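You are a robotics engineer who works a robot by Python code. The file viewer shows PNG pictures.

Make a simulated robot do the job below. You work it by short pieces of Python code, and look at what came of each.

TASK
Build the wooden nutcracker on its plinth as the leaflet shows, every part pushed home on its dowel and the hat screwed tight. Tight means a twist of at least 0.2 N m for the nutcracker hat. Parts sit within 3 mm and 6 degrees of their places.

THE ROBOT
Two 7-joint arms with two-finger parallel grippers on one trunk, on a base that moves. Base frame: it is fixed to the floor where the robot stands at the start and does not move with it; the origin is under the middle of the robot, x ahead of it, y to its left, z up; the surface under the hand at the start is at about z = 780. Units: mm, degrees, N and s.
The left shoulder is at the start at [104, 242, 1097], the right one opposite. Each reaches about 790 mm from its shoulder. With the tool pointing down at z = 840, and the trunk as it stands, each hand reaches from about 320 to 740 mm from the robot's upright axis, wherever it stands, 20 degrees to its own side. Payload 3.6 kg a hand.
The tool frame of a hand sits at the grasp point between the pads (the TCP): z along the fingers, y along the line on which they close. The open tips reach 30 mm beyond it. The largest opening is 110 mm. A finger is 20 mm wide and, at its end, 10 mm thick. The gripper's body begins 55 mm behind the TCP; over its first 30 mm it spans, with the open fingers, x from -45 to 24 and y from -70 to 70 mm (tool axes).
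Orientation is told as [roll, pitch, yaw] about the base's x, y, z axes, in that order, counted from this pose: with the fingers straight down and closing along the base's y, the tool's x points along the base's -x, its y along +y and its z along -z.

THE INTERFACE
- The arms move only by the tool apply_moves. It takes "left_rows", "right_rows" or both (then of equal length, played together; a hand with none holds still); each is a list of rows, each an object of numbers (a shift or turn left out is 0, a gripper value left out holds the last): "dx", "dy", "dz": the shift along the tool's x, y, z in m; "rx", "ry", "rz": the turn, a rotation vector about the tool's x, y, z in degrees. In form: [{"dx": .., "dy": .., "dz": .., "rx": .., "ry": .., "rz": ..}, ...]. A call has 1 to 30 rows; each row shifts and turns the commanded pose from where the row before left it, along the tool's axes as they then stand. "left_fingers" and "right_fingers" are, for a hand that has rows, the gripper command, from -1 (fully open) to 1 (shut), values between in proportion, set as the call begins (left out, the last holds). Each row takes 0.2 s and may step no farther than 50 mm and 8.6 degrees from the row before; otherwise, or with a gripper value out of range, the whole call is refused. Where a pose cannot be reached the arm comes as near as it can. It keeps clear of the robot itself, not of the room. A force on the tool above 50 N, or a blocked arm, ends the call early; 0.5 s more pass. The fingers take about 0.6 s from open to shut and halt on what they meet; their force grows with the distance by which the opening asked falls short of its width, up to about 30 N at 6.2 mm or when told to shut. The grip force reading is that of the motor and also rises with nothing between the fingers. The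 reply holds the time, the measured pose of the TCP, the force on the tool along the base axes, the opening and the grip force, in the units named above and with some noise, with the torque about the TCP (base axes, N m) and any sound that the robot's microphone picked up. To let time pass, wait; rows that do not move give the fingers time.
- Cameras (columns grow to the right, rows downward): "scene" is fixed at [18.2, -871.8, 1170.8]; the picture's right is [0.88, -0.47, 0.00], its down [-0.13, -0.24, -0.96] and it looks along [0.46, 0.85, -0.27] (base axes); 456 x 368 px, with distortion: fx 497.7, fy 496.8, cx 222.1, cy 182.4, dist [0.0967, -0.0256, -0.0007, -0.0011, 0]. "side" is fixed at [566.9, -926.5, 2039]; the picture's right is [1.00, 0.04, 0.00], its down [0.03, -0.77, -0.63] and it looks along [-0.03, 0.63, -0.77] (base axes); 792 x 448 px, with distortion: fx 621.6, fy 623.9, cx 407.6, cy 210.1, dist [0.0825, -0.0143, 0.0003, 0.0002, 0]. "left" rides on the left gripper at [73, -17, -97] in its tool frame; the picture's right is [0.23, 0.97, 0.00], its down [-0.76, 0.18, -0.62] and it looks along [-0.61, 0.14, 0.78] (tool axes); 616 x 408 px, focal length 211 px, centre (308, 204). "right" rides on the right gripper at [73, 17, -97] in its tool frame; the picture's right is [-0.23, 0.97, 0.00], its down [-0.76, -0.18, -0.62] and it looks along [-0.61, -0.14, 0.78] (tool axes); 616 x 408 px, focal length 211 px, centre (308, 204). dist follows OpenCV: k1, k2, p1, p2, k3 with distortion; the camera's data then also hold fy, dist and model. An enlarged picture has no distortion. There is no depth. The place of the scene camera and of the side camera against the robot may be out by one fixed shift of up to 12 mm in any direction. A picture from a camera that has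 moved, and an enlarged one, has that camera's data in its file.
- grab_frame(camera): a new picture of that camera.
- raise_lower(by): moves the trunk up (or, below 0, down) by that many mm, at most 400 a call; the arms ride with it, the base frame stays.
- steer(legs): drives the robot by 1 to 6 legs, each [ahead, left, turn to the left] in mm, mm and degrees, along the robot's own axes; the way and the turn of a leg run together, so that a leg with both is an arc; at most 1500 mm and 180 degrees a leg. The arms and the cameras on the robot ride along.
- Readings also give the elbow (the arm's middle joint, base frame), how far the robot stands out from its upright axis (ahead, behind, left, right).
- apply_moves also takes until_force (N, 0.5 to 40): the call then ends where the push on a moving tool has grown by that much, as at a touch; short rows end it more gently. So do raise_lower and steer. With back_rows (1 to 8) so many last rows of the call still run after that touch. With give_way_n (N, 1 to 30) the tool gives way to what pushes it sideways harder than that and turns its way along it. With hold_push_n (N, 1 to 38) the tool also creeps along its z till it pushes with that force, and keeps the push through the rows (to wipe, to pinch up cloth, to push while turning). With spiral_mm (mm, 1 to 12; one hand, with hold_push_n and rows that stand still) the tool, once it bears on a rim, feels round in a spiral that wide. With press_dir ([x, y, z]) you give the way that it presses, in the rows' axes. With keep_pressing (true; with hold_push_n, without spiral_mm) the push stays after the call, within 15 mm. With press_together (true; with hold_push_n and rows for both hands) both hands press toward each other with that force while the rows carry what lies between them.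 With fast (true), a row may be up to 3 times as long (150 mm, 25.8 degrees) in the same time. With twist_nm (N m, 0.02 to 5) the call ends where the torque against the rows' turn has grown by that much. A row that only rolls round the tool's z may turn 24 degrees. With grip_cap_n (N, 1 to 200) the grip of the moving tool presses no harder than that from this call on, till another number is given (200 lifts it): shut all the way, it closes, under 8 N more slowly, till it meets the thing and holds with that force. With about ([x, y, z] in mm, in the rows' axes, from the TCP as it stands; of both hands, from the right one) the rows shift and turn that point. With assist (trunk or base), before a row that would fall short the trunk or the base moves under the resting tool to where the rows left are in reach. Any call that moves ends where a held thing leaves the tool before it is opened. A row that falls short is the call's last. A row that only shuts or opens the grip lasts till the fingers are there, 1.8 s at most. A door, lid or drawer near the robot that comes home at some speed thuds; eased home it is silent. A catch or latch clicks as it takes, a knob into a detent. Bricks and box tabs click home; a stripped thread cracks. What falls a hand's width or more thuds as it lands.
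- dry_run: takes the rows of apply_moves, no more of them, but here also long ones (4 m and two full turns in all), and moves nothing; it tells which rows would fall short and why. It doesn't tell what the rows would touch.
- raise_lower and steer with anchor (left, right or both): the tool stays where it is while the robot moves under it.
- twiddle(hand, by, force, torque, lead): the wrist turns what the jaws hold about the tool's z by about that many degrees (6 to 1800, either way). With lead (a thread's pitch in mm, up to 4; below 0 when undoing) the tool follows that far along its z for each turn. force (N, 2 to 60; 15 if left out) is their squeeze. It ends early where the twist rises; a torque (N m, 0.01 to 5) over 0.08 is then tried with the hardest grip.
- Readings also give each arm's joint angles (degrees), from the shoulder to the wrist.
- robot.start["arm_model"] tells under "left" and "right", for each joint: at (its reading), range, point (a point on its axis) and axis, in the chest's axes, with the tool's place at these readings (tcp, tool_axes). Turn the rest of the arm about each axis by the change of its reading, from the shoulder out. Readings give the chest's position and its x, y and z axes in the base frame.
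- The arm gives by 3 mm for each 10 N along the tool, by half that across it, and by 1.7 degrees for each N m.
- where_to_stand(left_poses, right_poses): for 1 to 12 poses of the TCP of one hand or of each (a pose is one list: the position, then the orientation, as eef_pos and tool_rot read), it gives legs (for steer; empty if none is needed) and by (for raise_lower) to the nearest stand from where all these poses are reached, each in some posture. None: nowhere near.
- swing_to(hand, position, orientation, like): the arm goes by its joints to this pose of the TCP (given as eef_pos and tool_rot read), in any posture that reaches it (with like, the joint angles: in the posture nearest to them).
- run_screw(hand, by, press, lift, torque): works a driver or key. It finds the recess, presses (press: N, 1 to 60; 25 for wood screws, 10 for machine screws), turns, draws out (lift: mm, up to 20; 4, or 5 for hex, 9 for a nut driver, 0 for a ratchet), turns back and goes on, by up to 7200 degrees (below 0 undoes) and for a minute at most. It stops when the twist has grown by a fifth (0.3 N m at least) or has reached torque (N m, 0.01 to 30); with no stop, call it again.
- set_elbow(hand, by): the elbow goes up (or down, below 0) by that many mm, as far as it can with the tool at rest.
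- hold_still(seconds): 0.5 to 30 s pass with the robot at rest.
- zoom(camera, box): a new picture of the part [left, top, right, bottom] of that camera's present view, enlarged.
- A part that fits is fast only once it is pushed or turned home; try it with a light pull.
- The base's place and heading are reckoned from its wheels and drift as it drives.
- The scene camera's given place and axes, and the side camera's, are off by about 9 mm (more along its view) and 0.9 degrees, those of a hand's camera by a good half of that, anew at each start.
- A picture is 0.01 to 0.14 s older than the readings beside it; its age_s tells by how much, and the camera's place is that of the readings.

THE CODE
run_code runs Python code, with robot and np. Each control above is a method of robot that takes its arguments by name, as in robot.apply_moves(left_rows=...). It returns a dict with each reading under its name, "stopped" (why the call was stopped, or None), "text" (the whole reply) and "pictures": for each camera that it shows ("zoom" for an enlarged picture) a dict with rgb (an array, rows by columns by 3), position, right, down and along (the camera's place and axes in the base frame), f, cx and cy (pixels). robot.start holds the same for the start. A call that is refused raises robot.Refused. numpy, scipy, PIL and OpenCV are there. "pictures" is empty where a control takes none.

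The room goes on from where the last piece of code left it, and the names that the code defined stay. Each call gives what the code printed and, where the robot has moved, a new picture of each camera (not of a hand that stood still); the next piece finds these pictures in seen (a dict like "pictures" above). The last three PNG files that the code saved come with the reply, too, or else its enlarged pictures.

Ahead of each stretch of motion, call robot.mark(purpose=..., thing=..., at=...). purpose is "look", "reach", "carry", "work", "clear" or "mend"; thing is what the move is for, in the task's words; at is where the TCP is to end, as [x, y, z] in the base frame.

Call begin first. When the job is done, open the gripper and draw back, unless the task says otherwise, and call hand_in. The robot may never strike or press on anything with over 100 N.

Request:
begin()

```text
The code runs in /workdir/runs/start0.
time: 0.0
left_eef_pos: [326.9, 123.9, 1084.3]
left_tool_rot: [0.0, 0.0, 0.1]
left_ft_force: [0.4, -0.4, 0.1]
left_ft_torque: [-0.02, -0.02, 0.0]
left_grip_width: 110.2
left_finger_force: 0.1
left_joint angles: [146.0, 38.2, -93.8, 129.8, 163.1, -104.9, 122.3]
left_elbow: [298.6, 410.7, 1271.4]
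right_eef_pos: [424.2, -213.6, 1105.0]
right_tool_rot: [-0.1, 0.1, 0.0]
right_ft_force: [0.6, -0.4, 0.1]
right_ft_torque: [0.0, 0.02, 0.01]
right_grip_width: 109.9
right_finger_force: 0.0
right_joint angles: [133.9, 49.7, -88.1, 113.9, -109.3, 131.5, -159.8]
right_elbow: [296.9, -457.8, 1210.3]
trunk travel left (down, up): [-214.0, 549.0]
robot x, y, heading: [1.9, -2.2, -0.3]
stands out: [479.0, 276.0, 474.0, 524.0]
chest position: [85.4, 0.7, 1100.9]
chest axes: [[0.9719, 0.0, -0.2354], [0.0, 1.0, 0.0], [0.2354, 0.0, 0.9719]]
at 0 s; pictures: scene, right, left, side
```

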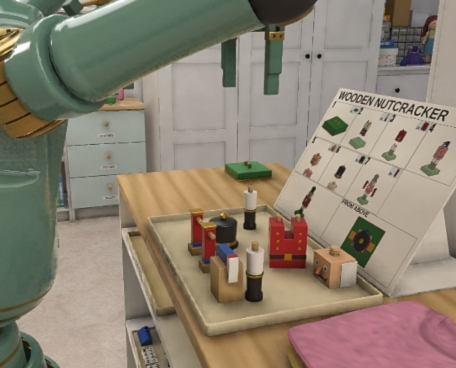

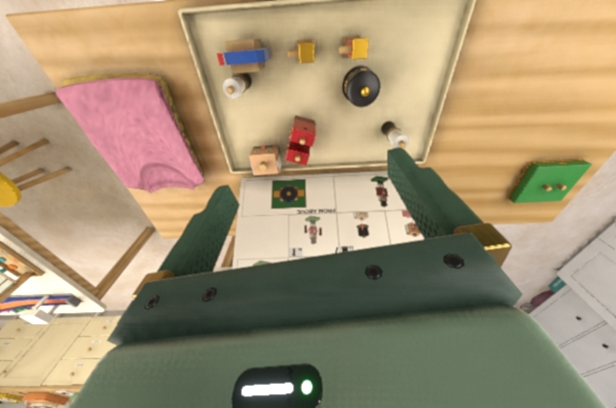

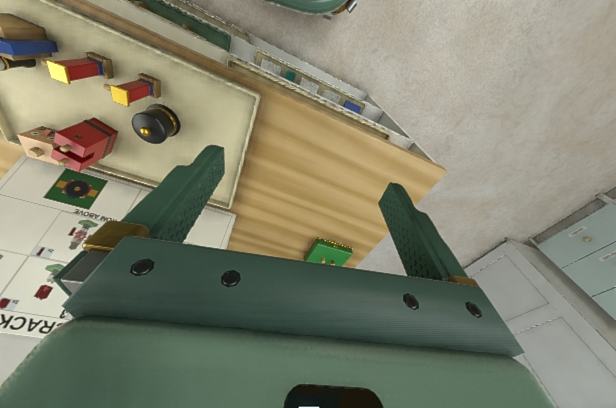

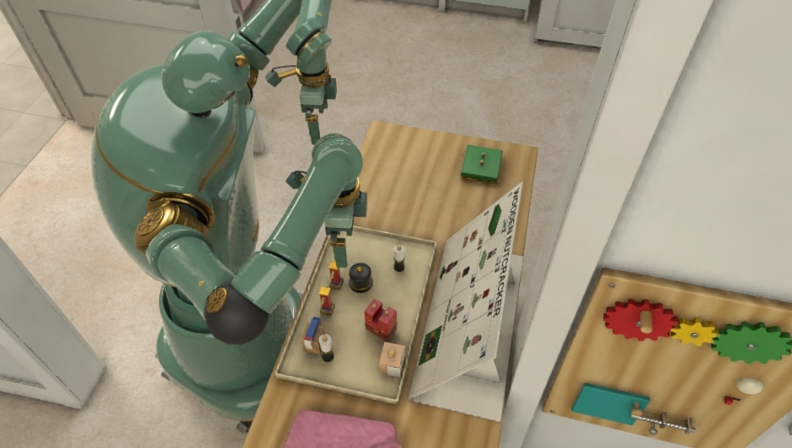

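```python
import pickle, os
from PIL import Image
print(robot.start.keys())
for k,v in robot.start['pictures'].items(): print(k, {a:(b if a!='rgb' else b.shape) for a,b in v.items()})
print(robot.start['arm_model'])
def z(cam, box, name=None):
    r = robot.zoom(camera=cam, box=box)
    p = r['pictures']['zoom']
    if name: Image.fromarray(p['rgb']).save(name)
    return p
a=z('scene',[270,80,456,300],'a.png')
b=z('scene',[165,175,365,320],'b.png')
c=z('side',[270,210,450,410],'c.png')
print(a['rgb'].shape)
```

```text
dict_keys(['stopped', 'text', 'time', 'left_eef_pos', 'left_tool_rot', 'left_ft_force', 'left_ft_torque', 'left_grip_width', 'left_finger_force', 'left_joint angles', 'left_elbow', 'right_eef_pos', 'right_tool_rot', 'right_ft_force', 'right_ft_torque', 'right_grip_width', 'right_finger_force', 'right_joint angles', 'right_elbow', 'trunk travel left (down, up)', 'robot x, y, heading', 'stands out', 'chest position', 'chest axes', 'pictures', 'arm_model'])
scene {'position': array([  18.2, -871.8, 1170.8]), 'right': array([ 0.8812, -0.4727,  0.    ]), 'down': array([-0.1276, -0.2378, -0.9629]), 'along': array([ 0.4552,  0.8485, -0.2699]), 'f': 497.7, 'cx': 222.1, 'cy': 182.4, 'fy': 496.8, 'dist': array([ 0.0967, -0.0256, -0.0007, -0.0011,  0.    ]), 'model': 'radial', 'age_s': 0.075, 'rgb': (368, 456, 3)}
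right {'position': array([ 351.7, -196.3, 1201.6]), 'right': array([ 2.276e-01,  9.737e-01, -5.000e-04]), 'down': array([ 0.763 , -0.1781,  0.6214]), 'along': array([ 0.6049, -0.1418, -0.7836]), 'f': 211.3, 'cx': 308.0, 'cy': 204.0, 'age_s': 0.033, 'rgb': (408, 616, 3)}
left {'position': array([ 254.2,  105.5, 1181.7]), 'right': array([-0.2286,  0.9735,  0.0015]), 'down': array([0.762 , 0.1779, 0.6227]), 'along': array([ 0.606 ,  0.1435, -0.7825]), 'f': 211.3, 'cx': 308.0, 'cy': 204.0, 'age_s': 0.024, 'rgb': (408, 616, 3)}
side {'position': array([ 566.9, -926.5, 2039. ]), 'right': array([0.9992, 0.0399, 0.    ]), 'down': array([ 0.0309, -0.7731, -0.6336]), 'along': array([-0.0253,  0.6331, -0.7737]), 'f': 621.6, 'cx': 407.6, 'cy': 210.1, 'fy': 623.9, 'dist': array([ 0.0825, -0.0143,  0.0003,  0.0002,  0.    ]), 'model': 'radial', 'age_s': 0.092, 'rgb': (448, 792, 3)}
{'left': {'at': [146.04, 38.24, -93.83, 129.84, 163.11, -104.9, 122.34], 'range': [[-66.0, 170.0], [-23.0, 147.0], [-147.0, 147.0], [2.0, 144.0], [-164.0, 164.0], [-164.0, 164.0], [-172.0, 172.0]], 'point': [[19.3, 173.7, 0.1], [19.3, 241.8, 0.1], [60.4, 299.7, 61.1], [167.8, 412.0, 217.3], [187.5, 319.3, 235.9], [192.7, 123.8, 225.6], [205.6, 123.8, 172.2]], 'axis': [[0.0, -1.0, 0.0], [-0.8297, 0.0, 0.5581], [-0.4384, -0.619, -0.6516], [0.8048, 0.0525, -0.5912], [-0.0265, 0.9983, 0.0526], [-0.8293, 0.4625, 0.3137], [-0.2355, 0.0, 0.9719]], 'slides': [False, False, False, False, False, False, False], 'tcp': [237.4, 123.8, 41.0], 'tool_axes': [[-0.9719, -0.001, -0.2355], [-0.0009, 1.0, -0.0003], [0.2355, 0.0, -0.9719]]}, 'right': {'at': [133.86, 49.67, -88.06, 113.86, -109.25, 131.48, -159.8], 'range': [[-66.0, 170.0], [-23.0, 147.0], [-147.0, 147.0], [2.0, 144.0], [-164.0, 164.0], [-164.0, 164.0], [-172.0,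 172.0]], 'point': [[19.3, -173.6, 0.2], [19.3, -241.7, 0.2], [63.0, -313.0, 42.2], [180.1, -460.7, 156.3], [225.7, -390.4, 204.6], [282.9, -214.2, 268.1], [295.8, -214.2, 214.6]], 'axis': [[0.0, -1.0, 0.0], [0.6934, 0.0, -0.7206], [0.4663, -0.7623, 0.4487], [-0.7116, -0.0219, 0.7023], [0.292, 0.8999, 0.3239], [-0.1732, 0.8124, -0.5568], [0.2351, -0.0004, -0.972]], 'slides': [False, False, False, False, False, False, False], 'tcp': [327.5, -214.2, 83.4], 'tool_axes': [[-0.972, -0.0002, -0.2351], [-0.0001, 1.0, -0.0004], [0.2351, -0.0004, -0.972]]}}
(373, 456, 3)
at 0 s; pictures: a.png, b.png, c.png
```

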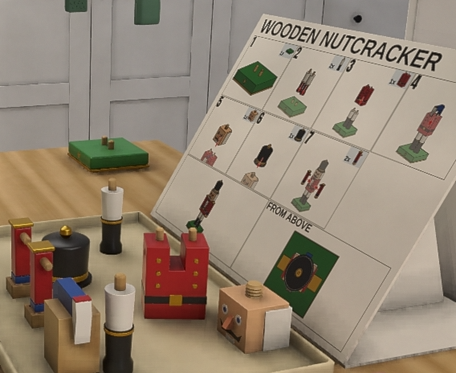

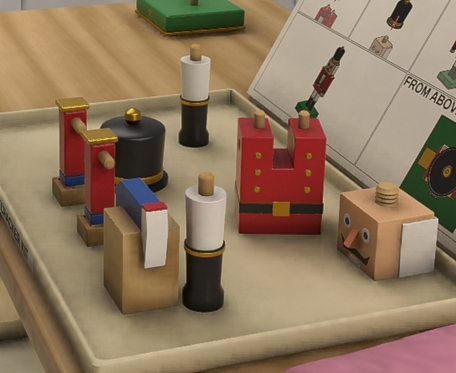

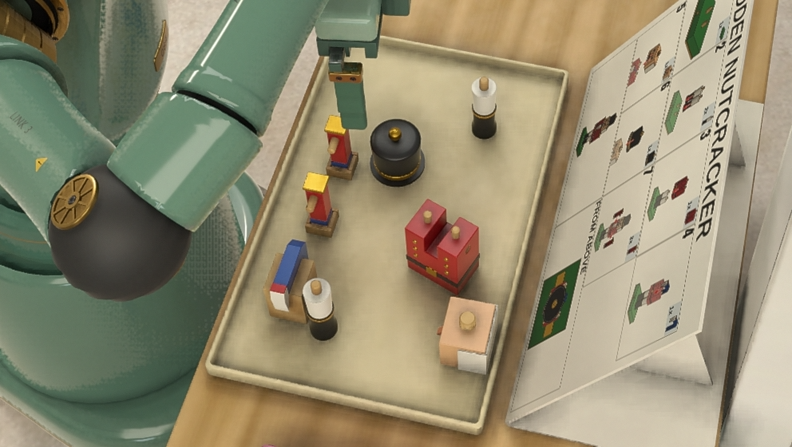

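```python
def zz(cam, box, name, scale=2):
    r = robot.zoom(camera=cam, box=box)
    p = r['pictures']['zoom']
    im=Image.fromarray(p['rgb']); im=im.resize((im.width*scale,im.height*scale),Image.LANCZOS); im.save(name)
    return p
a=zz('scene',[318,95,394,156],'a.png')
b=zz('scene',[380,105,456,185],'b.png')
c=zz('scene',[295,138,371,199],'c.png')
```

```text
at 0 s; pictures: a.png, b.png, c.png
```

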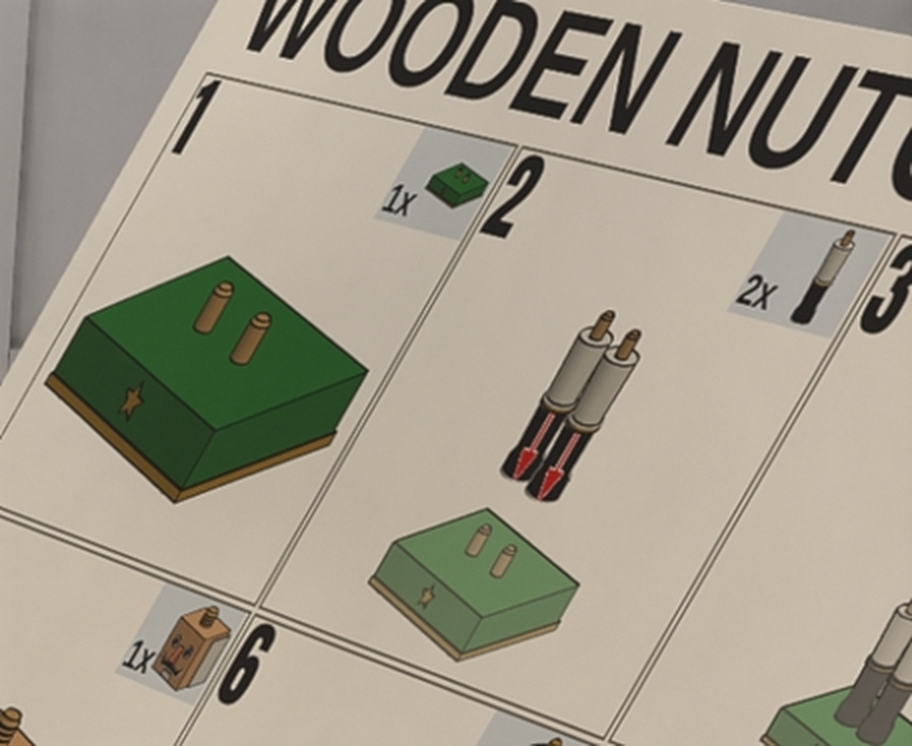

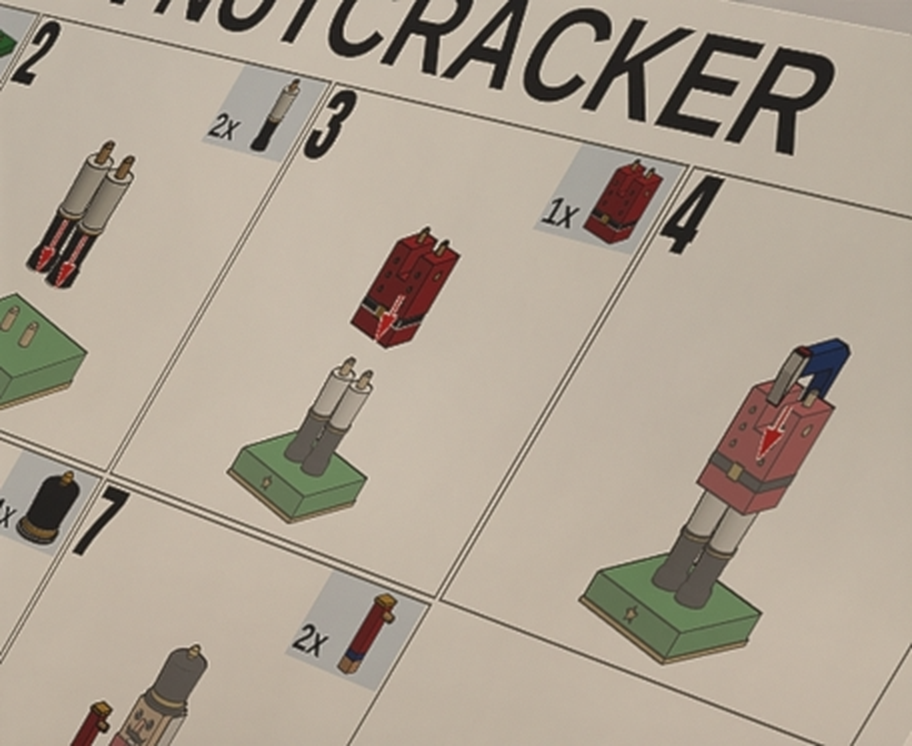

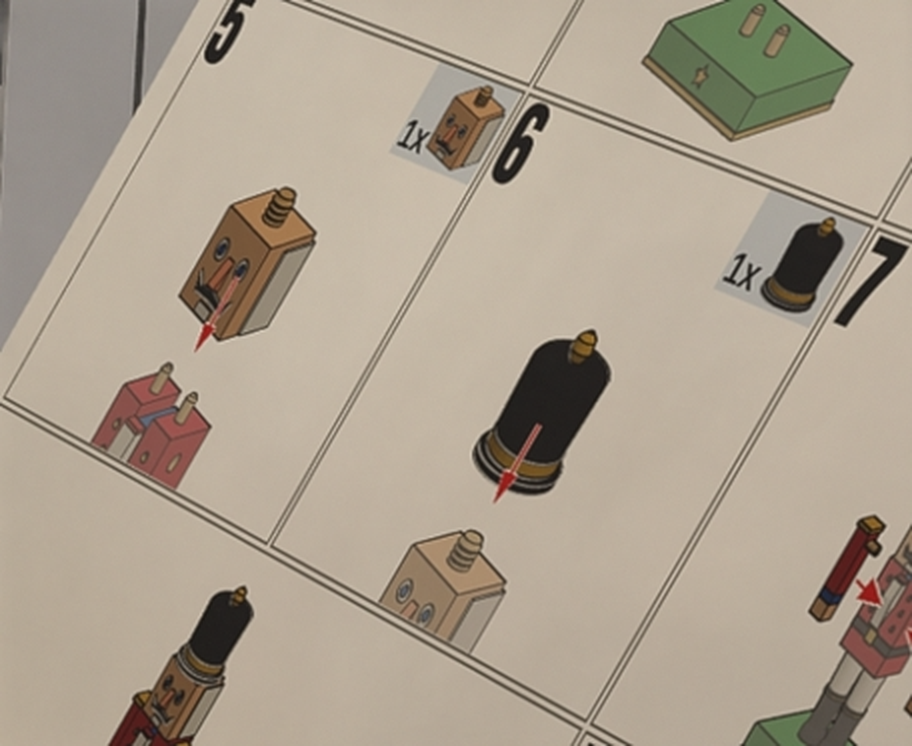

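```python
a=zz('scene',[340,155,416,216],'a.png')
b=zz('scene',[275,175,351,236],'b.png')
c=zz('scene',[325,195,415,275],'c.png')
```

```text
at 0 s; pictures: a.png, b.png, c.png
```

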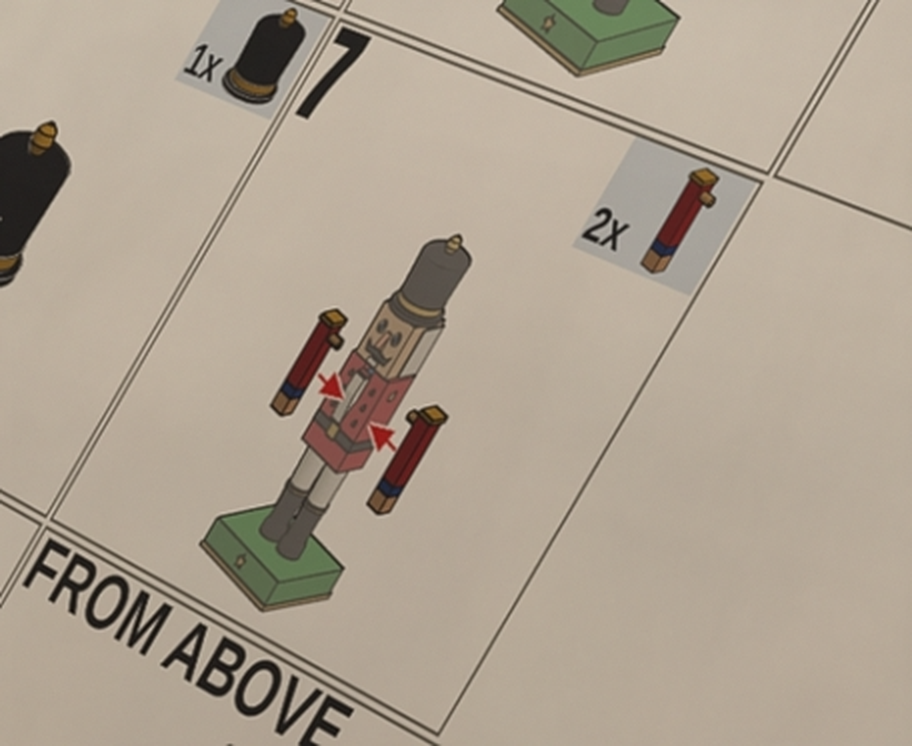

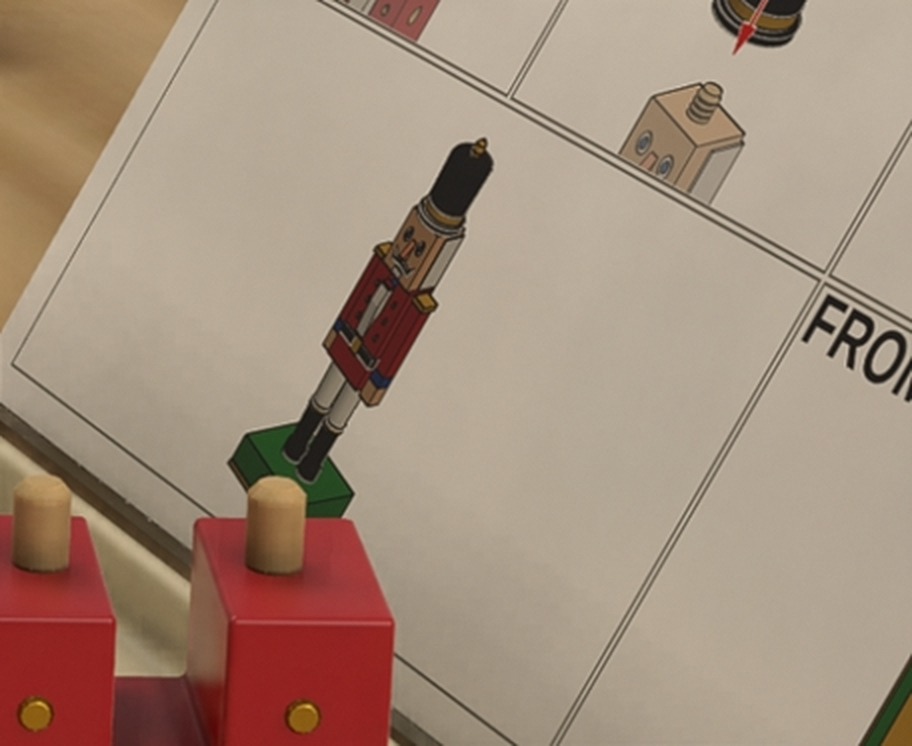

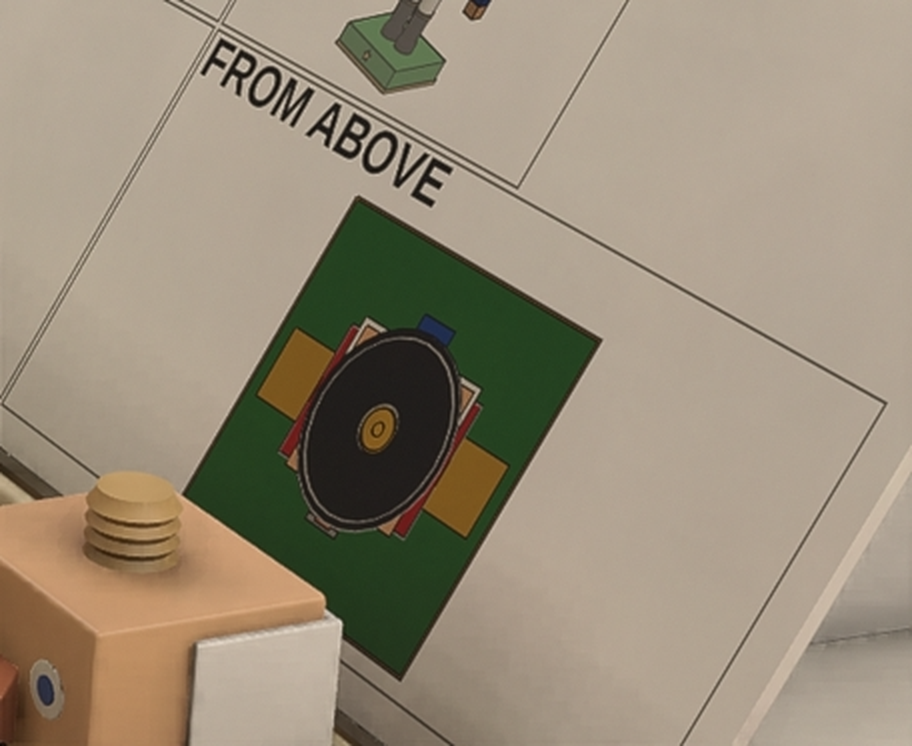

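```python
a=zz('scene',[215,145,281,198],'a.png')
b=zz('side',[440,130,530,195],'b.png',1)
c=zz('scene',[405,115,456,185],'c.png')
```

```text
at 0 s; pictures: a.png, b.png, c.png
```

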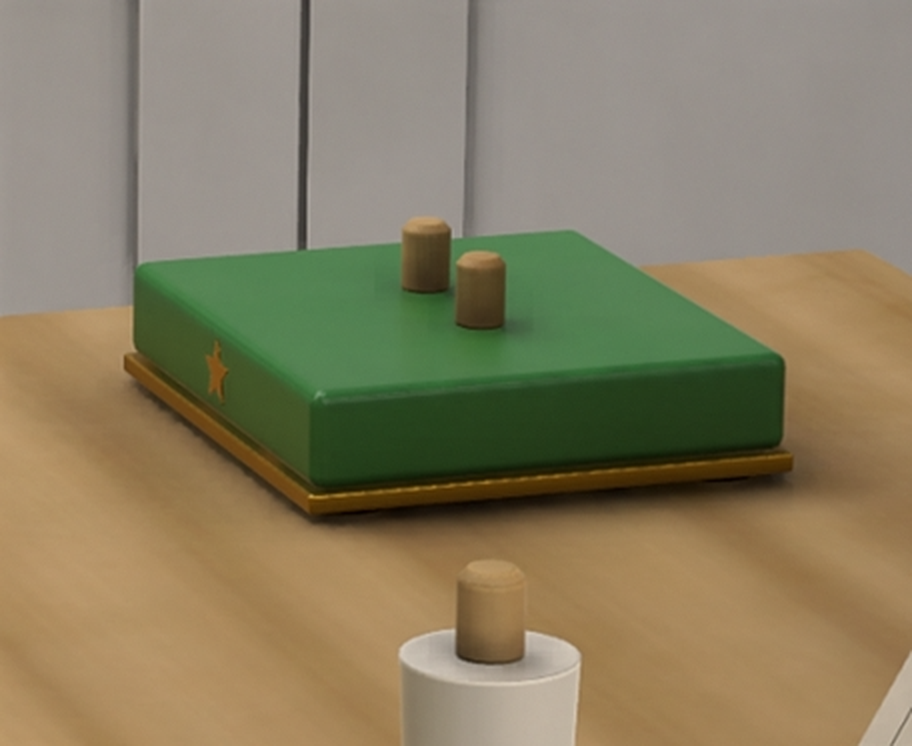

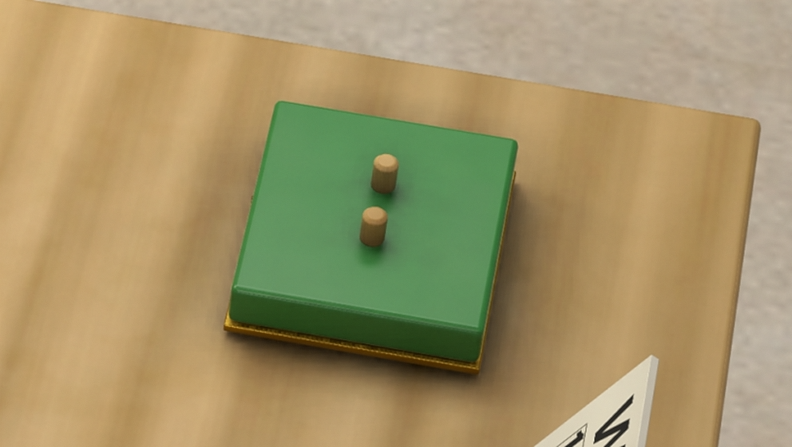

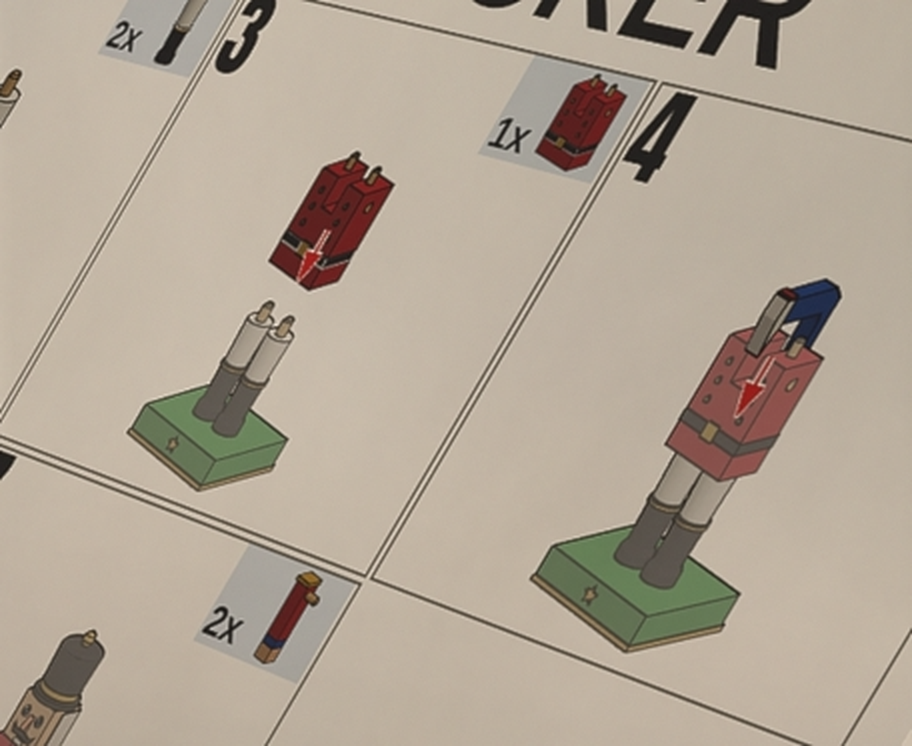

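```python
a=zz('scene',[180,200,280,310],'a.png')
b=zz('scene',[260,205,365,295],'b.png')
c=zz('side',[290,280,420,385],'c.png',1)
```

```text
at 0 s; pictures: a.png, b.png, c.png
```

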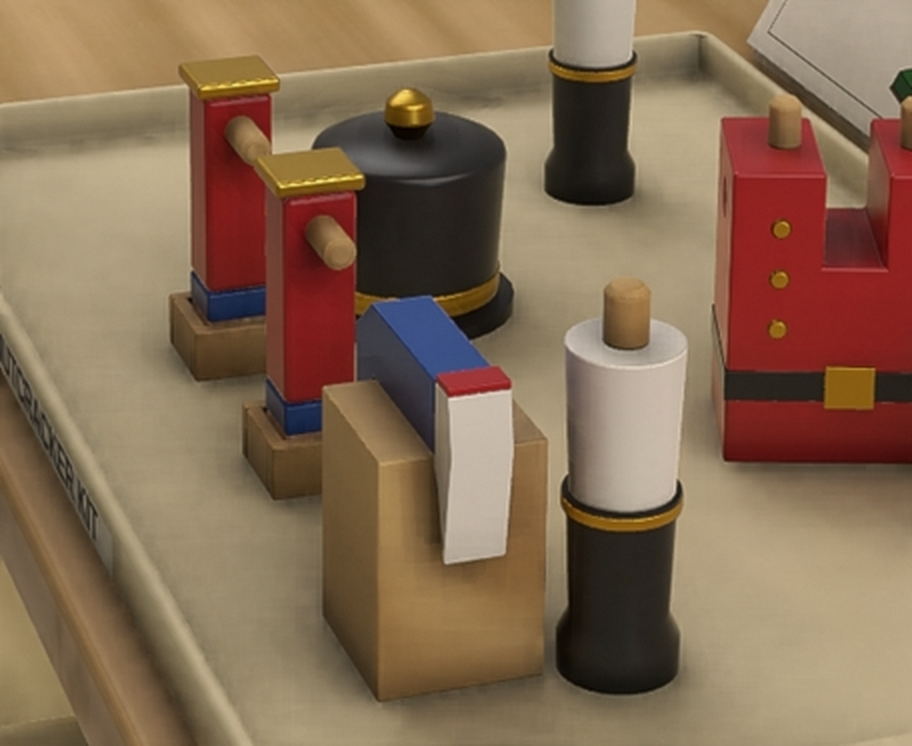

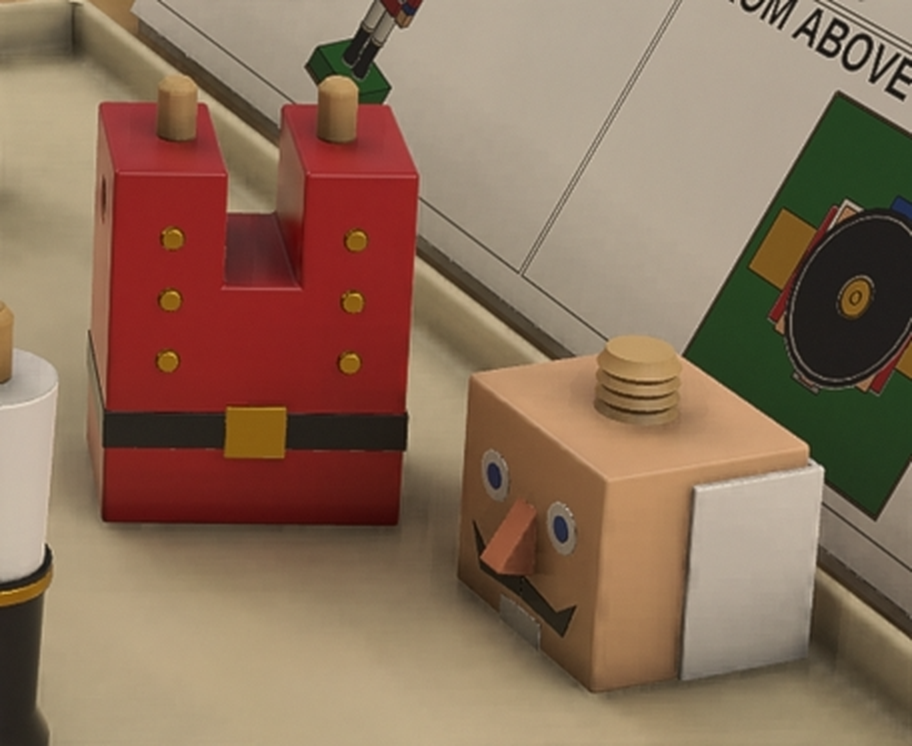

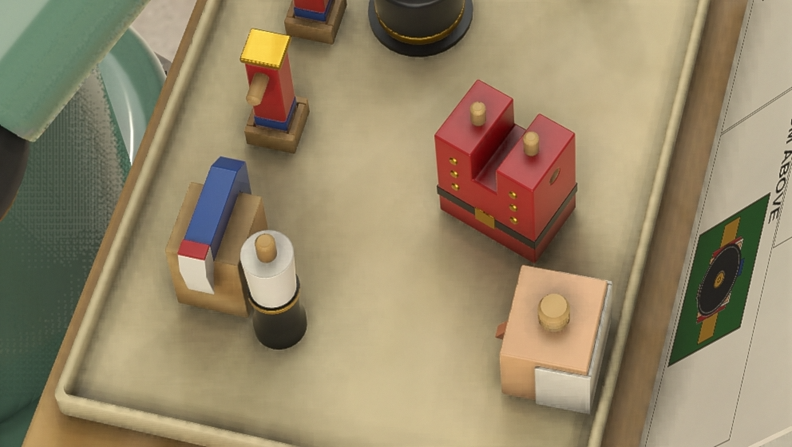

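```python
a=zz('right',[200,20,400,130],'a.png',2)
b=zz('right',[240,100,420,200],'b.png',2)
c=zz('right',[490,140,610,220],'c.png',2)
```

```text
at 0 s; pictures: a.png, b.png, c.png
```

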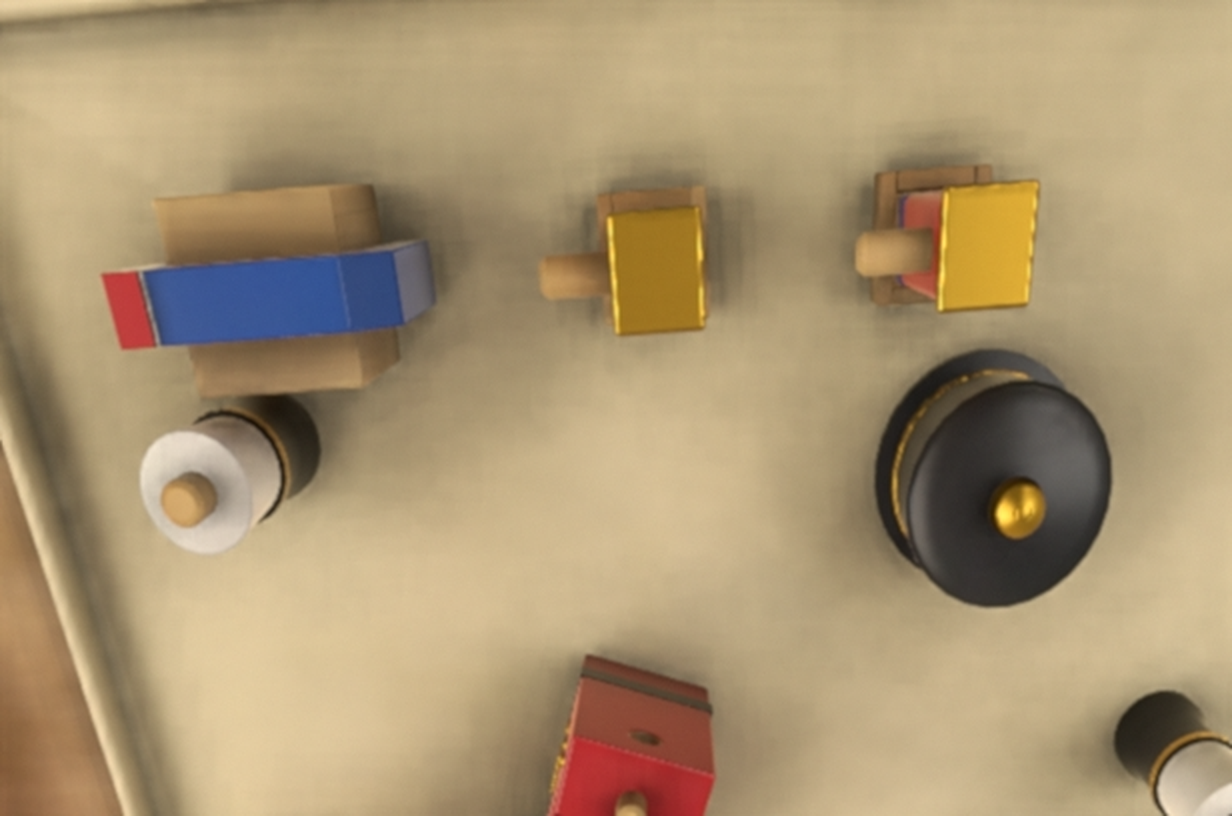

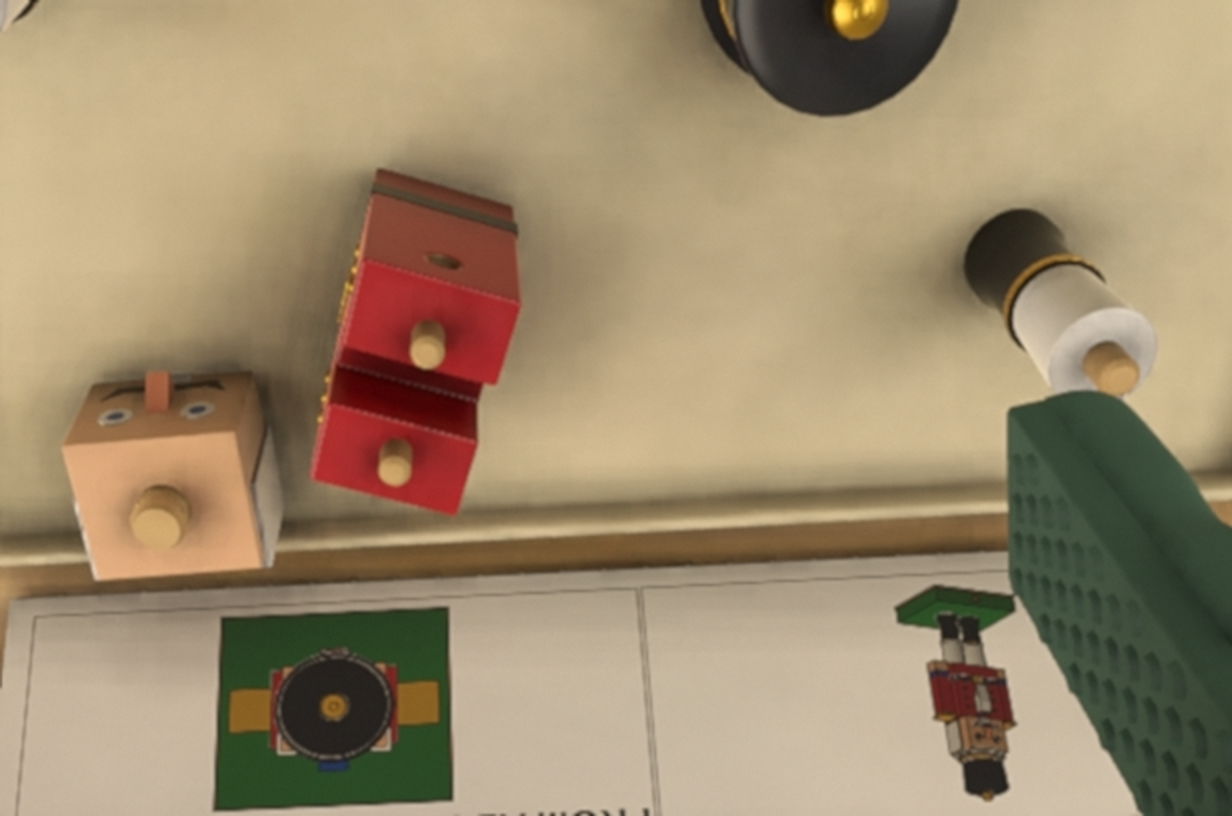

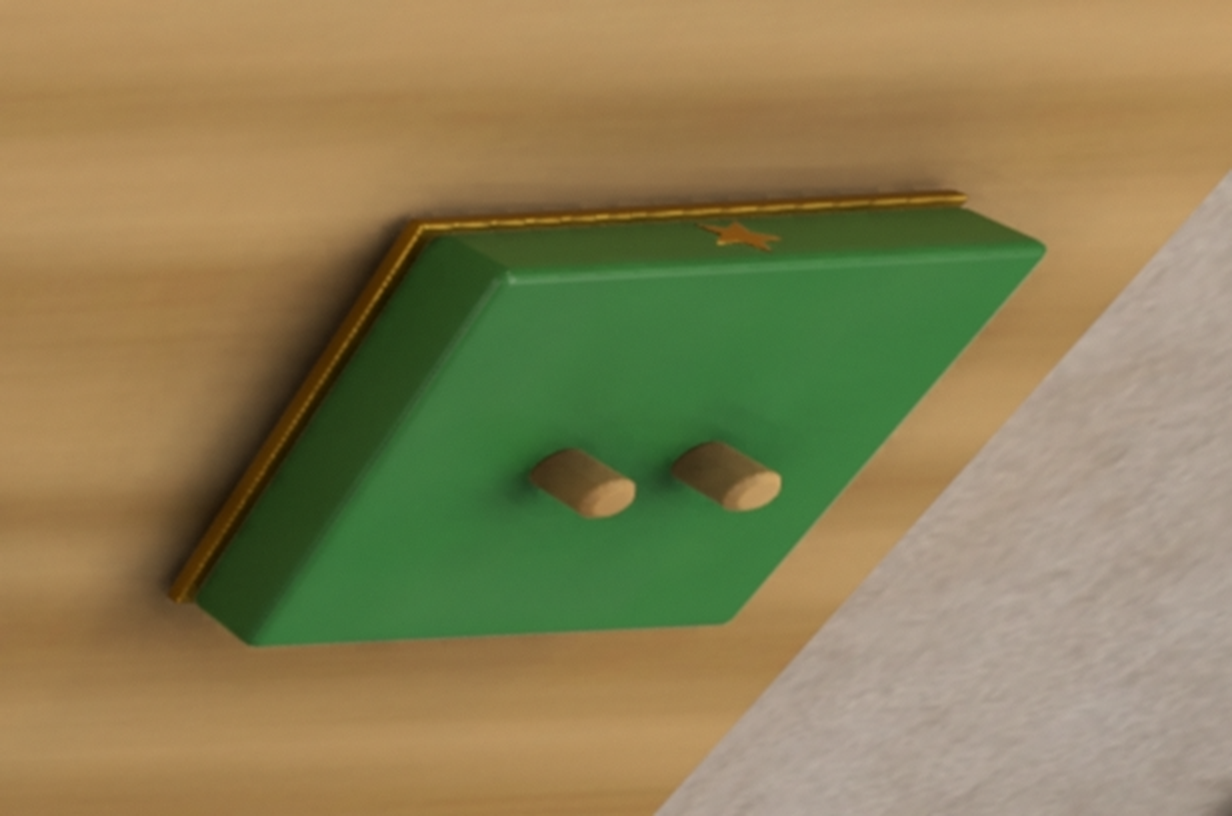

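```python
a=zz('left',[0,10,190,170],'a.png',2)
b=zz('left',[280,220,380,285],'b.png',2)
c=zz('side',[300,230,430,320],'c.png',1)
```

```text
at 0 s; pictures: a.png, b.png, c.png
```

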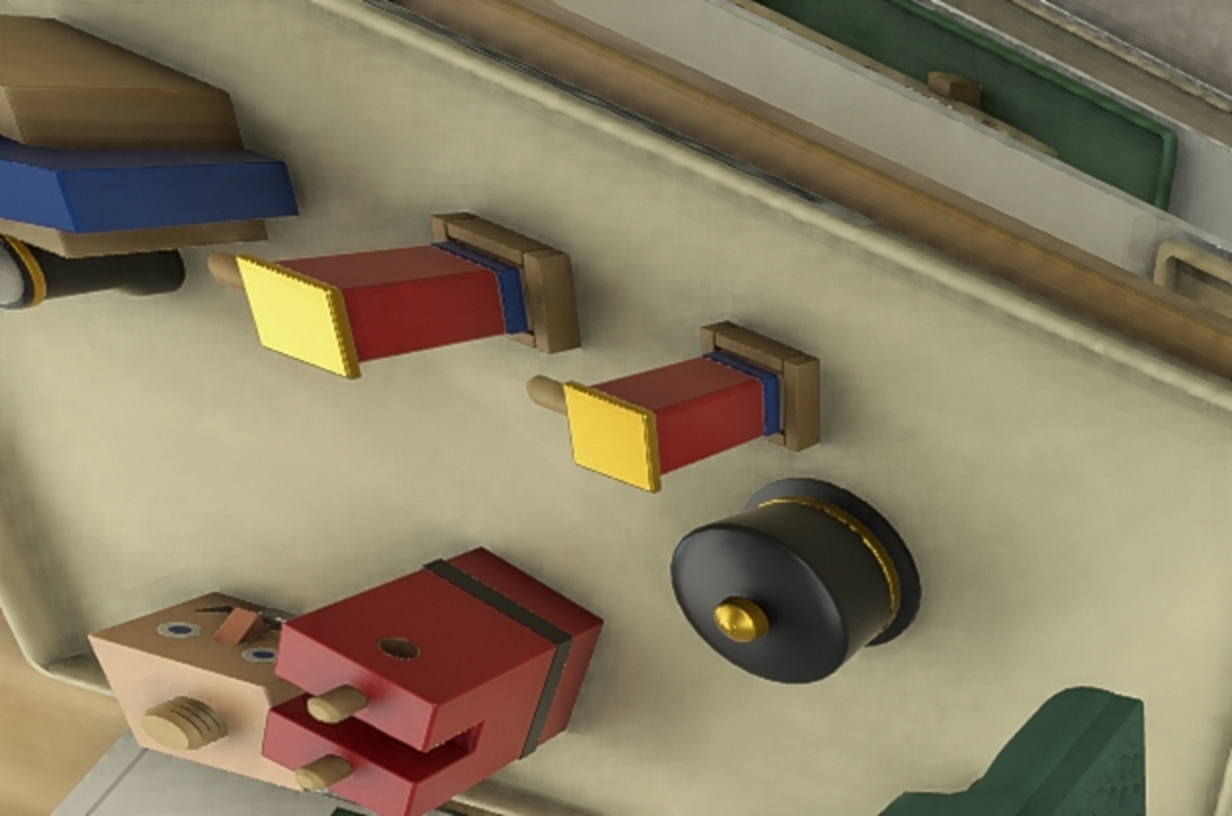

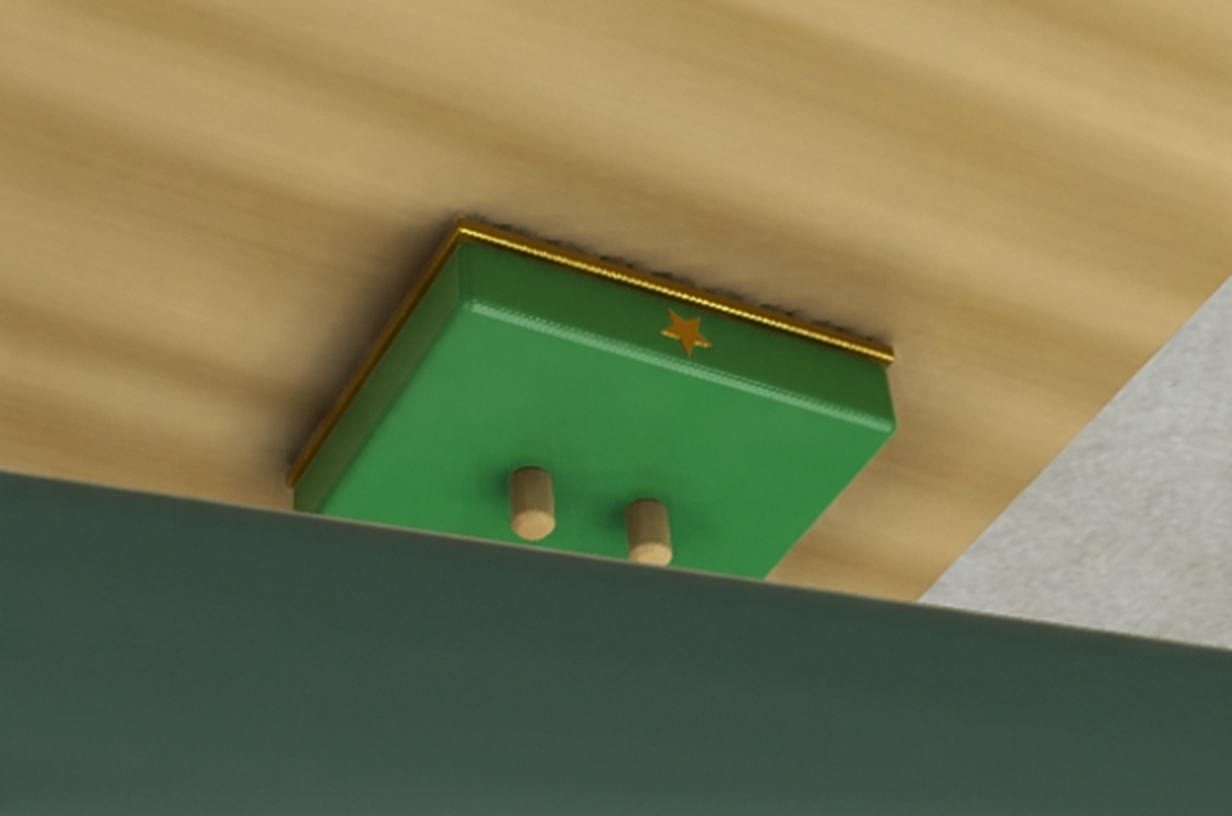

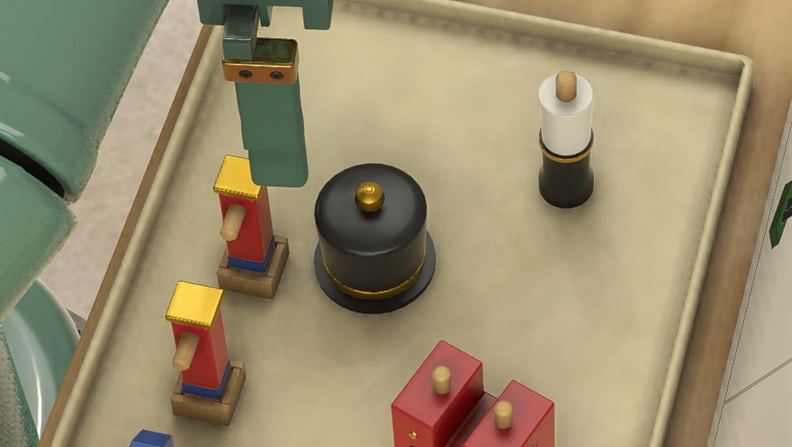

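```python
import cv2
from scipy.spatial.transform import Rotation as Rot
from scipy.optimize import least_squares
from PIL import ImageDraw
np.set_printoptions(precision=2, suppress=True, linewidth=150)
Z={}
def zoom(key, cam, box, scale=1, fn=None):
    r = robot.zoom(camera=cam, box=[int(b) for b in box])
    p = dict(r['pictures']['zoom']); p['cam']=cam; p['scale']=scale
    p['rd']={k:v for k,v in r.items() if k not in('pictures','text')}
    Z[key]=p
    im=Image.fromarray(p['rgb'])
    if scale!=1: im=im.resize((int(im.width*scale),int(im.height*scale)),Image.LANCZOS)
    im.save(fn or key+'.png')
    return p
p=zoom('sc_pl','scene',[212,140,288,201],2)
print({k:(v if k!='rgb' else v.shape) for k,v in p.items()})
p=zoom('sd_pl','side',[420,125,552,200],1.5)
print({k:(v if k!='rgb' else v.shape) for k,v in p.items()})
p=zoom('r_pl','right',[500,147,603,215],2)
print({k:(v if k!='rgb' else v.shape) for k,v in p.items()})
```

```text
{'position': array([  18.2, -871.8, 1170.8]), 'right': array([ 0.88, -0.47,  0.  ]), 'down': array([-0.13, -0.24, -0.96]), 'along': array([ 0.46,  0.85, -0.27]), 'f': 2992.3, 'cx': 60.4, 'cy': 257.9, 'age_s': 0.075, 'rgb': (373, 456, 3), 'cam': 'scene', 'scale': 2, 'rd': {'stopped': None, '6.01 times; it has an f, cx and cy of its own': ''}}
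{'position': array([ 566.9, -926.5, 2039. ]), 'right': array([1.  , 0.04, 0.  ]), 'down': array([ 0.03, -0.77, -0.63]), 'along': array([-0.03,  0.63, -0.77]), 'f': 3724.3, 'cx': -71.9, 'cy': 506.9, 'age_s': 0.092, 'rgb': (447, 792, 3), 'cam': 'side', 'scale': 1.5, 'rd': {'stopped': None, '5.99 times; it has an f, cx and cy of its own': ''}}
{'position': array([ 351.7, -196.3, 1201.6]), 'right': array([ 0.23,  0.97, -0.  ]), 'down': array([ 0.76, -0.18,  0.62]), 'along': array([ 0.6 , -0.14, -0.78]), 'f': 1263.5, 'cx': -1148.3, 'cy': 341.6, 'age_s': 0.033, 'rgb': (408, 616, 3), 'cam': 'right', 'scale': 2, 'rd': {'stopped': None, '5.98 times; it has an f, cx and cy of its own': ''}}
at 0 s; pictures: sc_pl.png, sd_pl.png, r_pl.png
```

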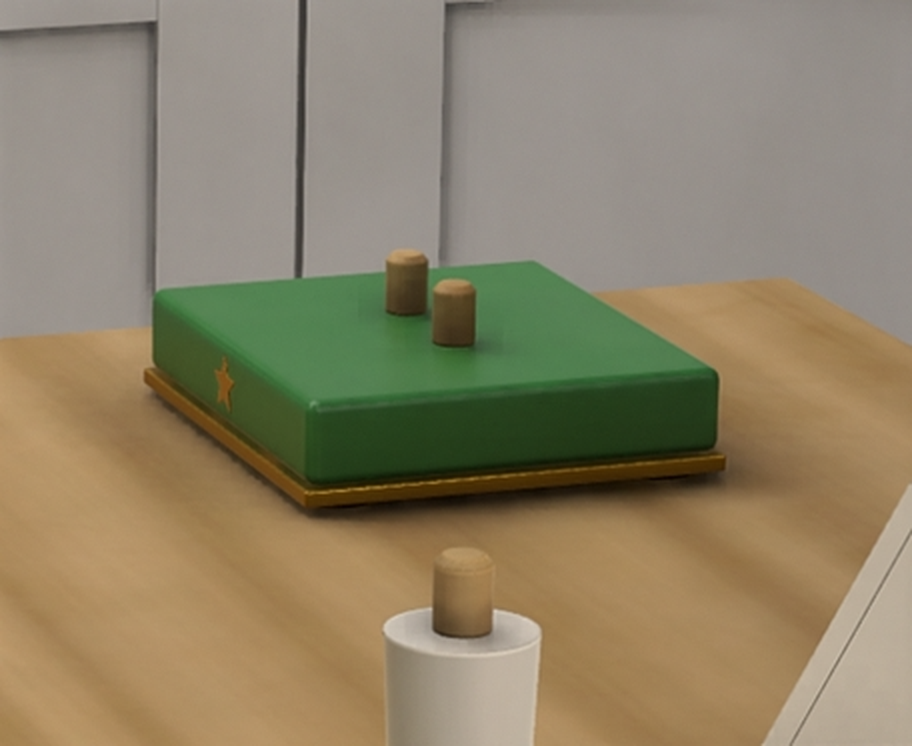

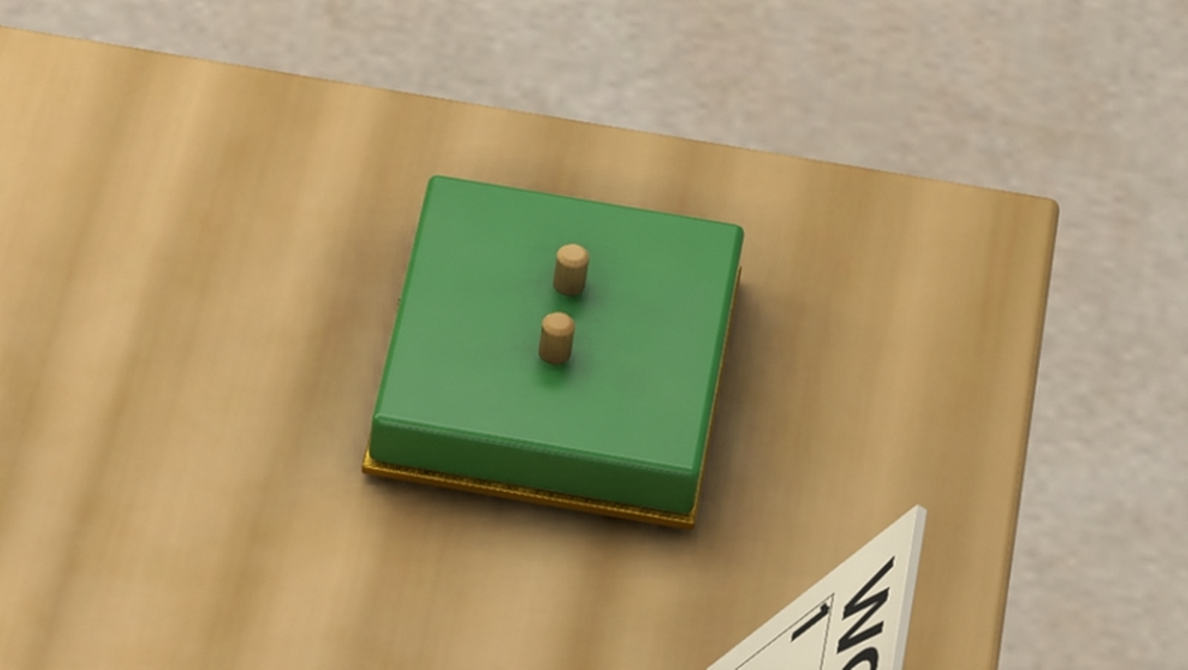

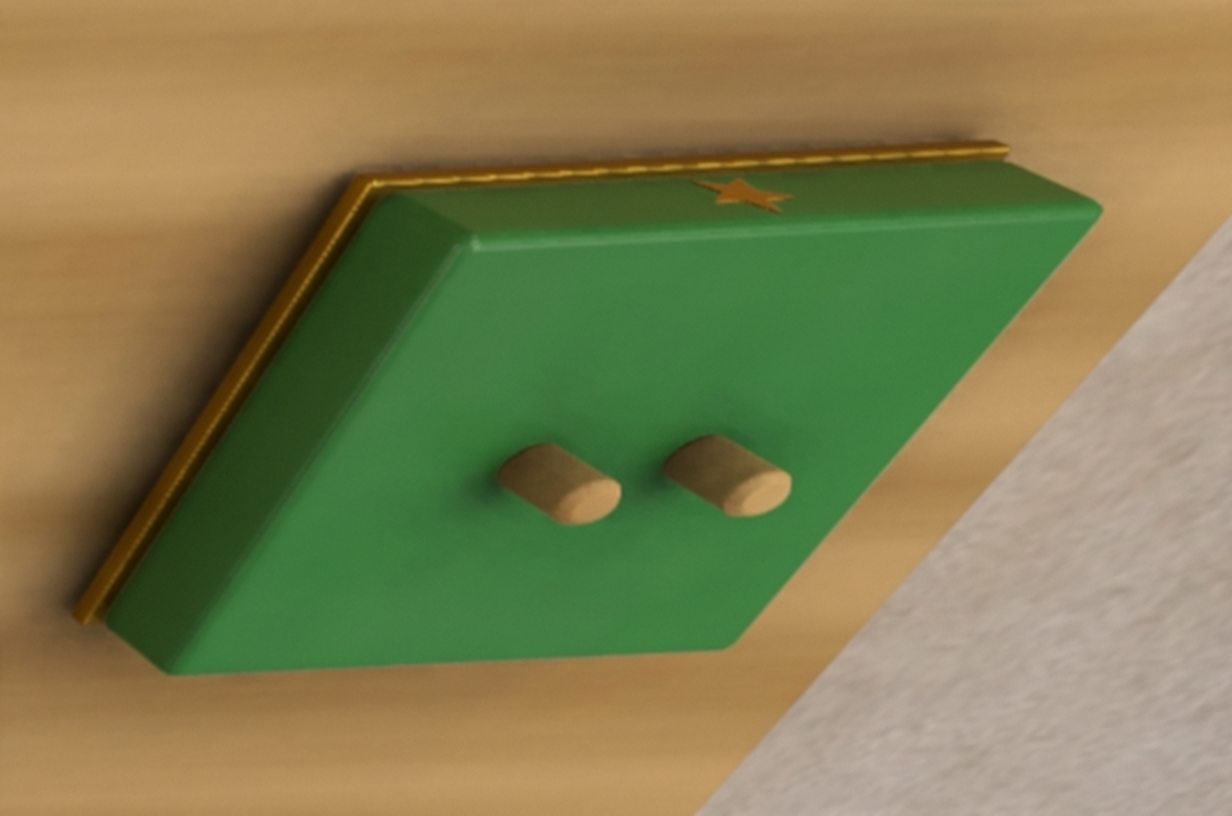

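```python
p=zoom('l_pl','left',[280,218,383,286],2)
p=zoom('sc_a','scene',[182,178,282,260],2)
p=zoom('sc_b','scene',[262,208,362,290],2)
```

```text
at 0 s; pictures: l_pl.png, sc_a.png, sc_b.png
```

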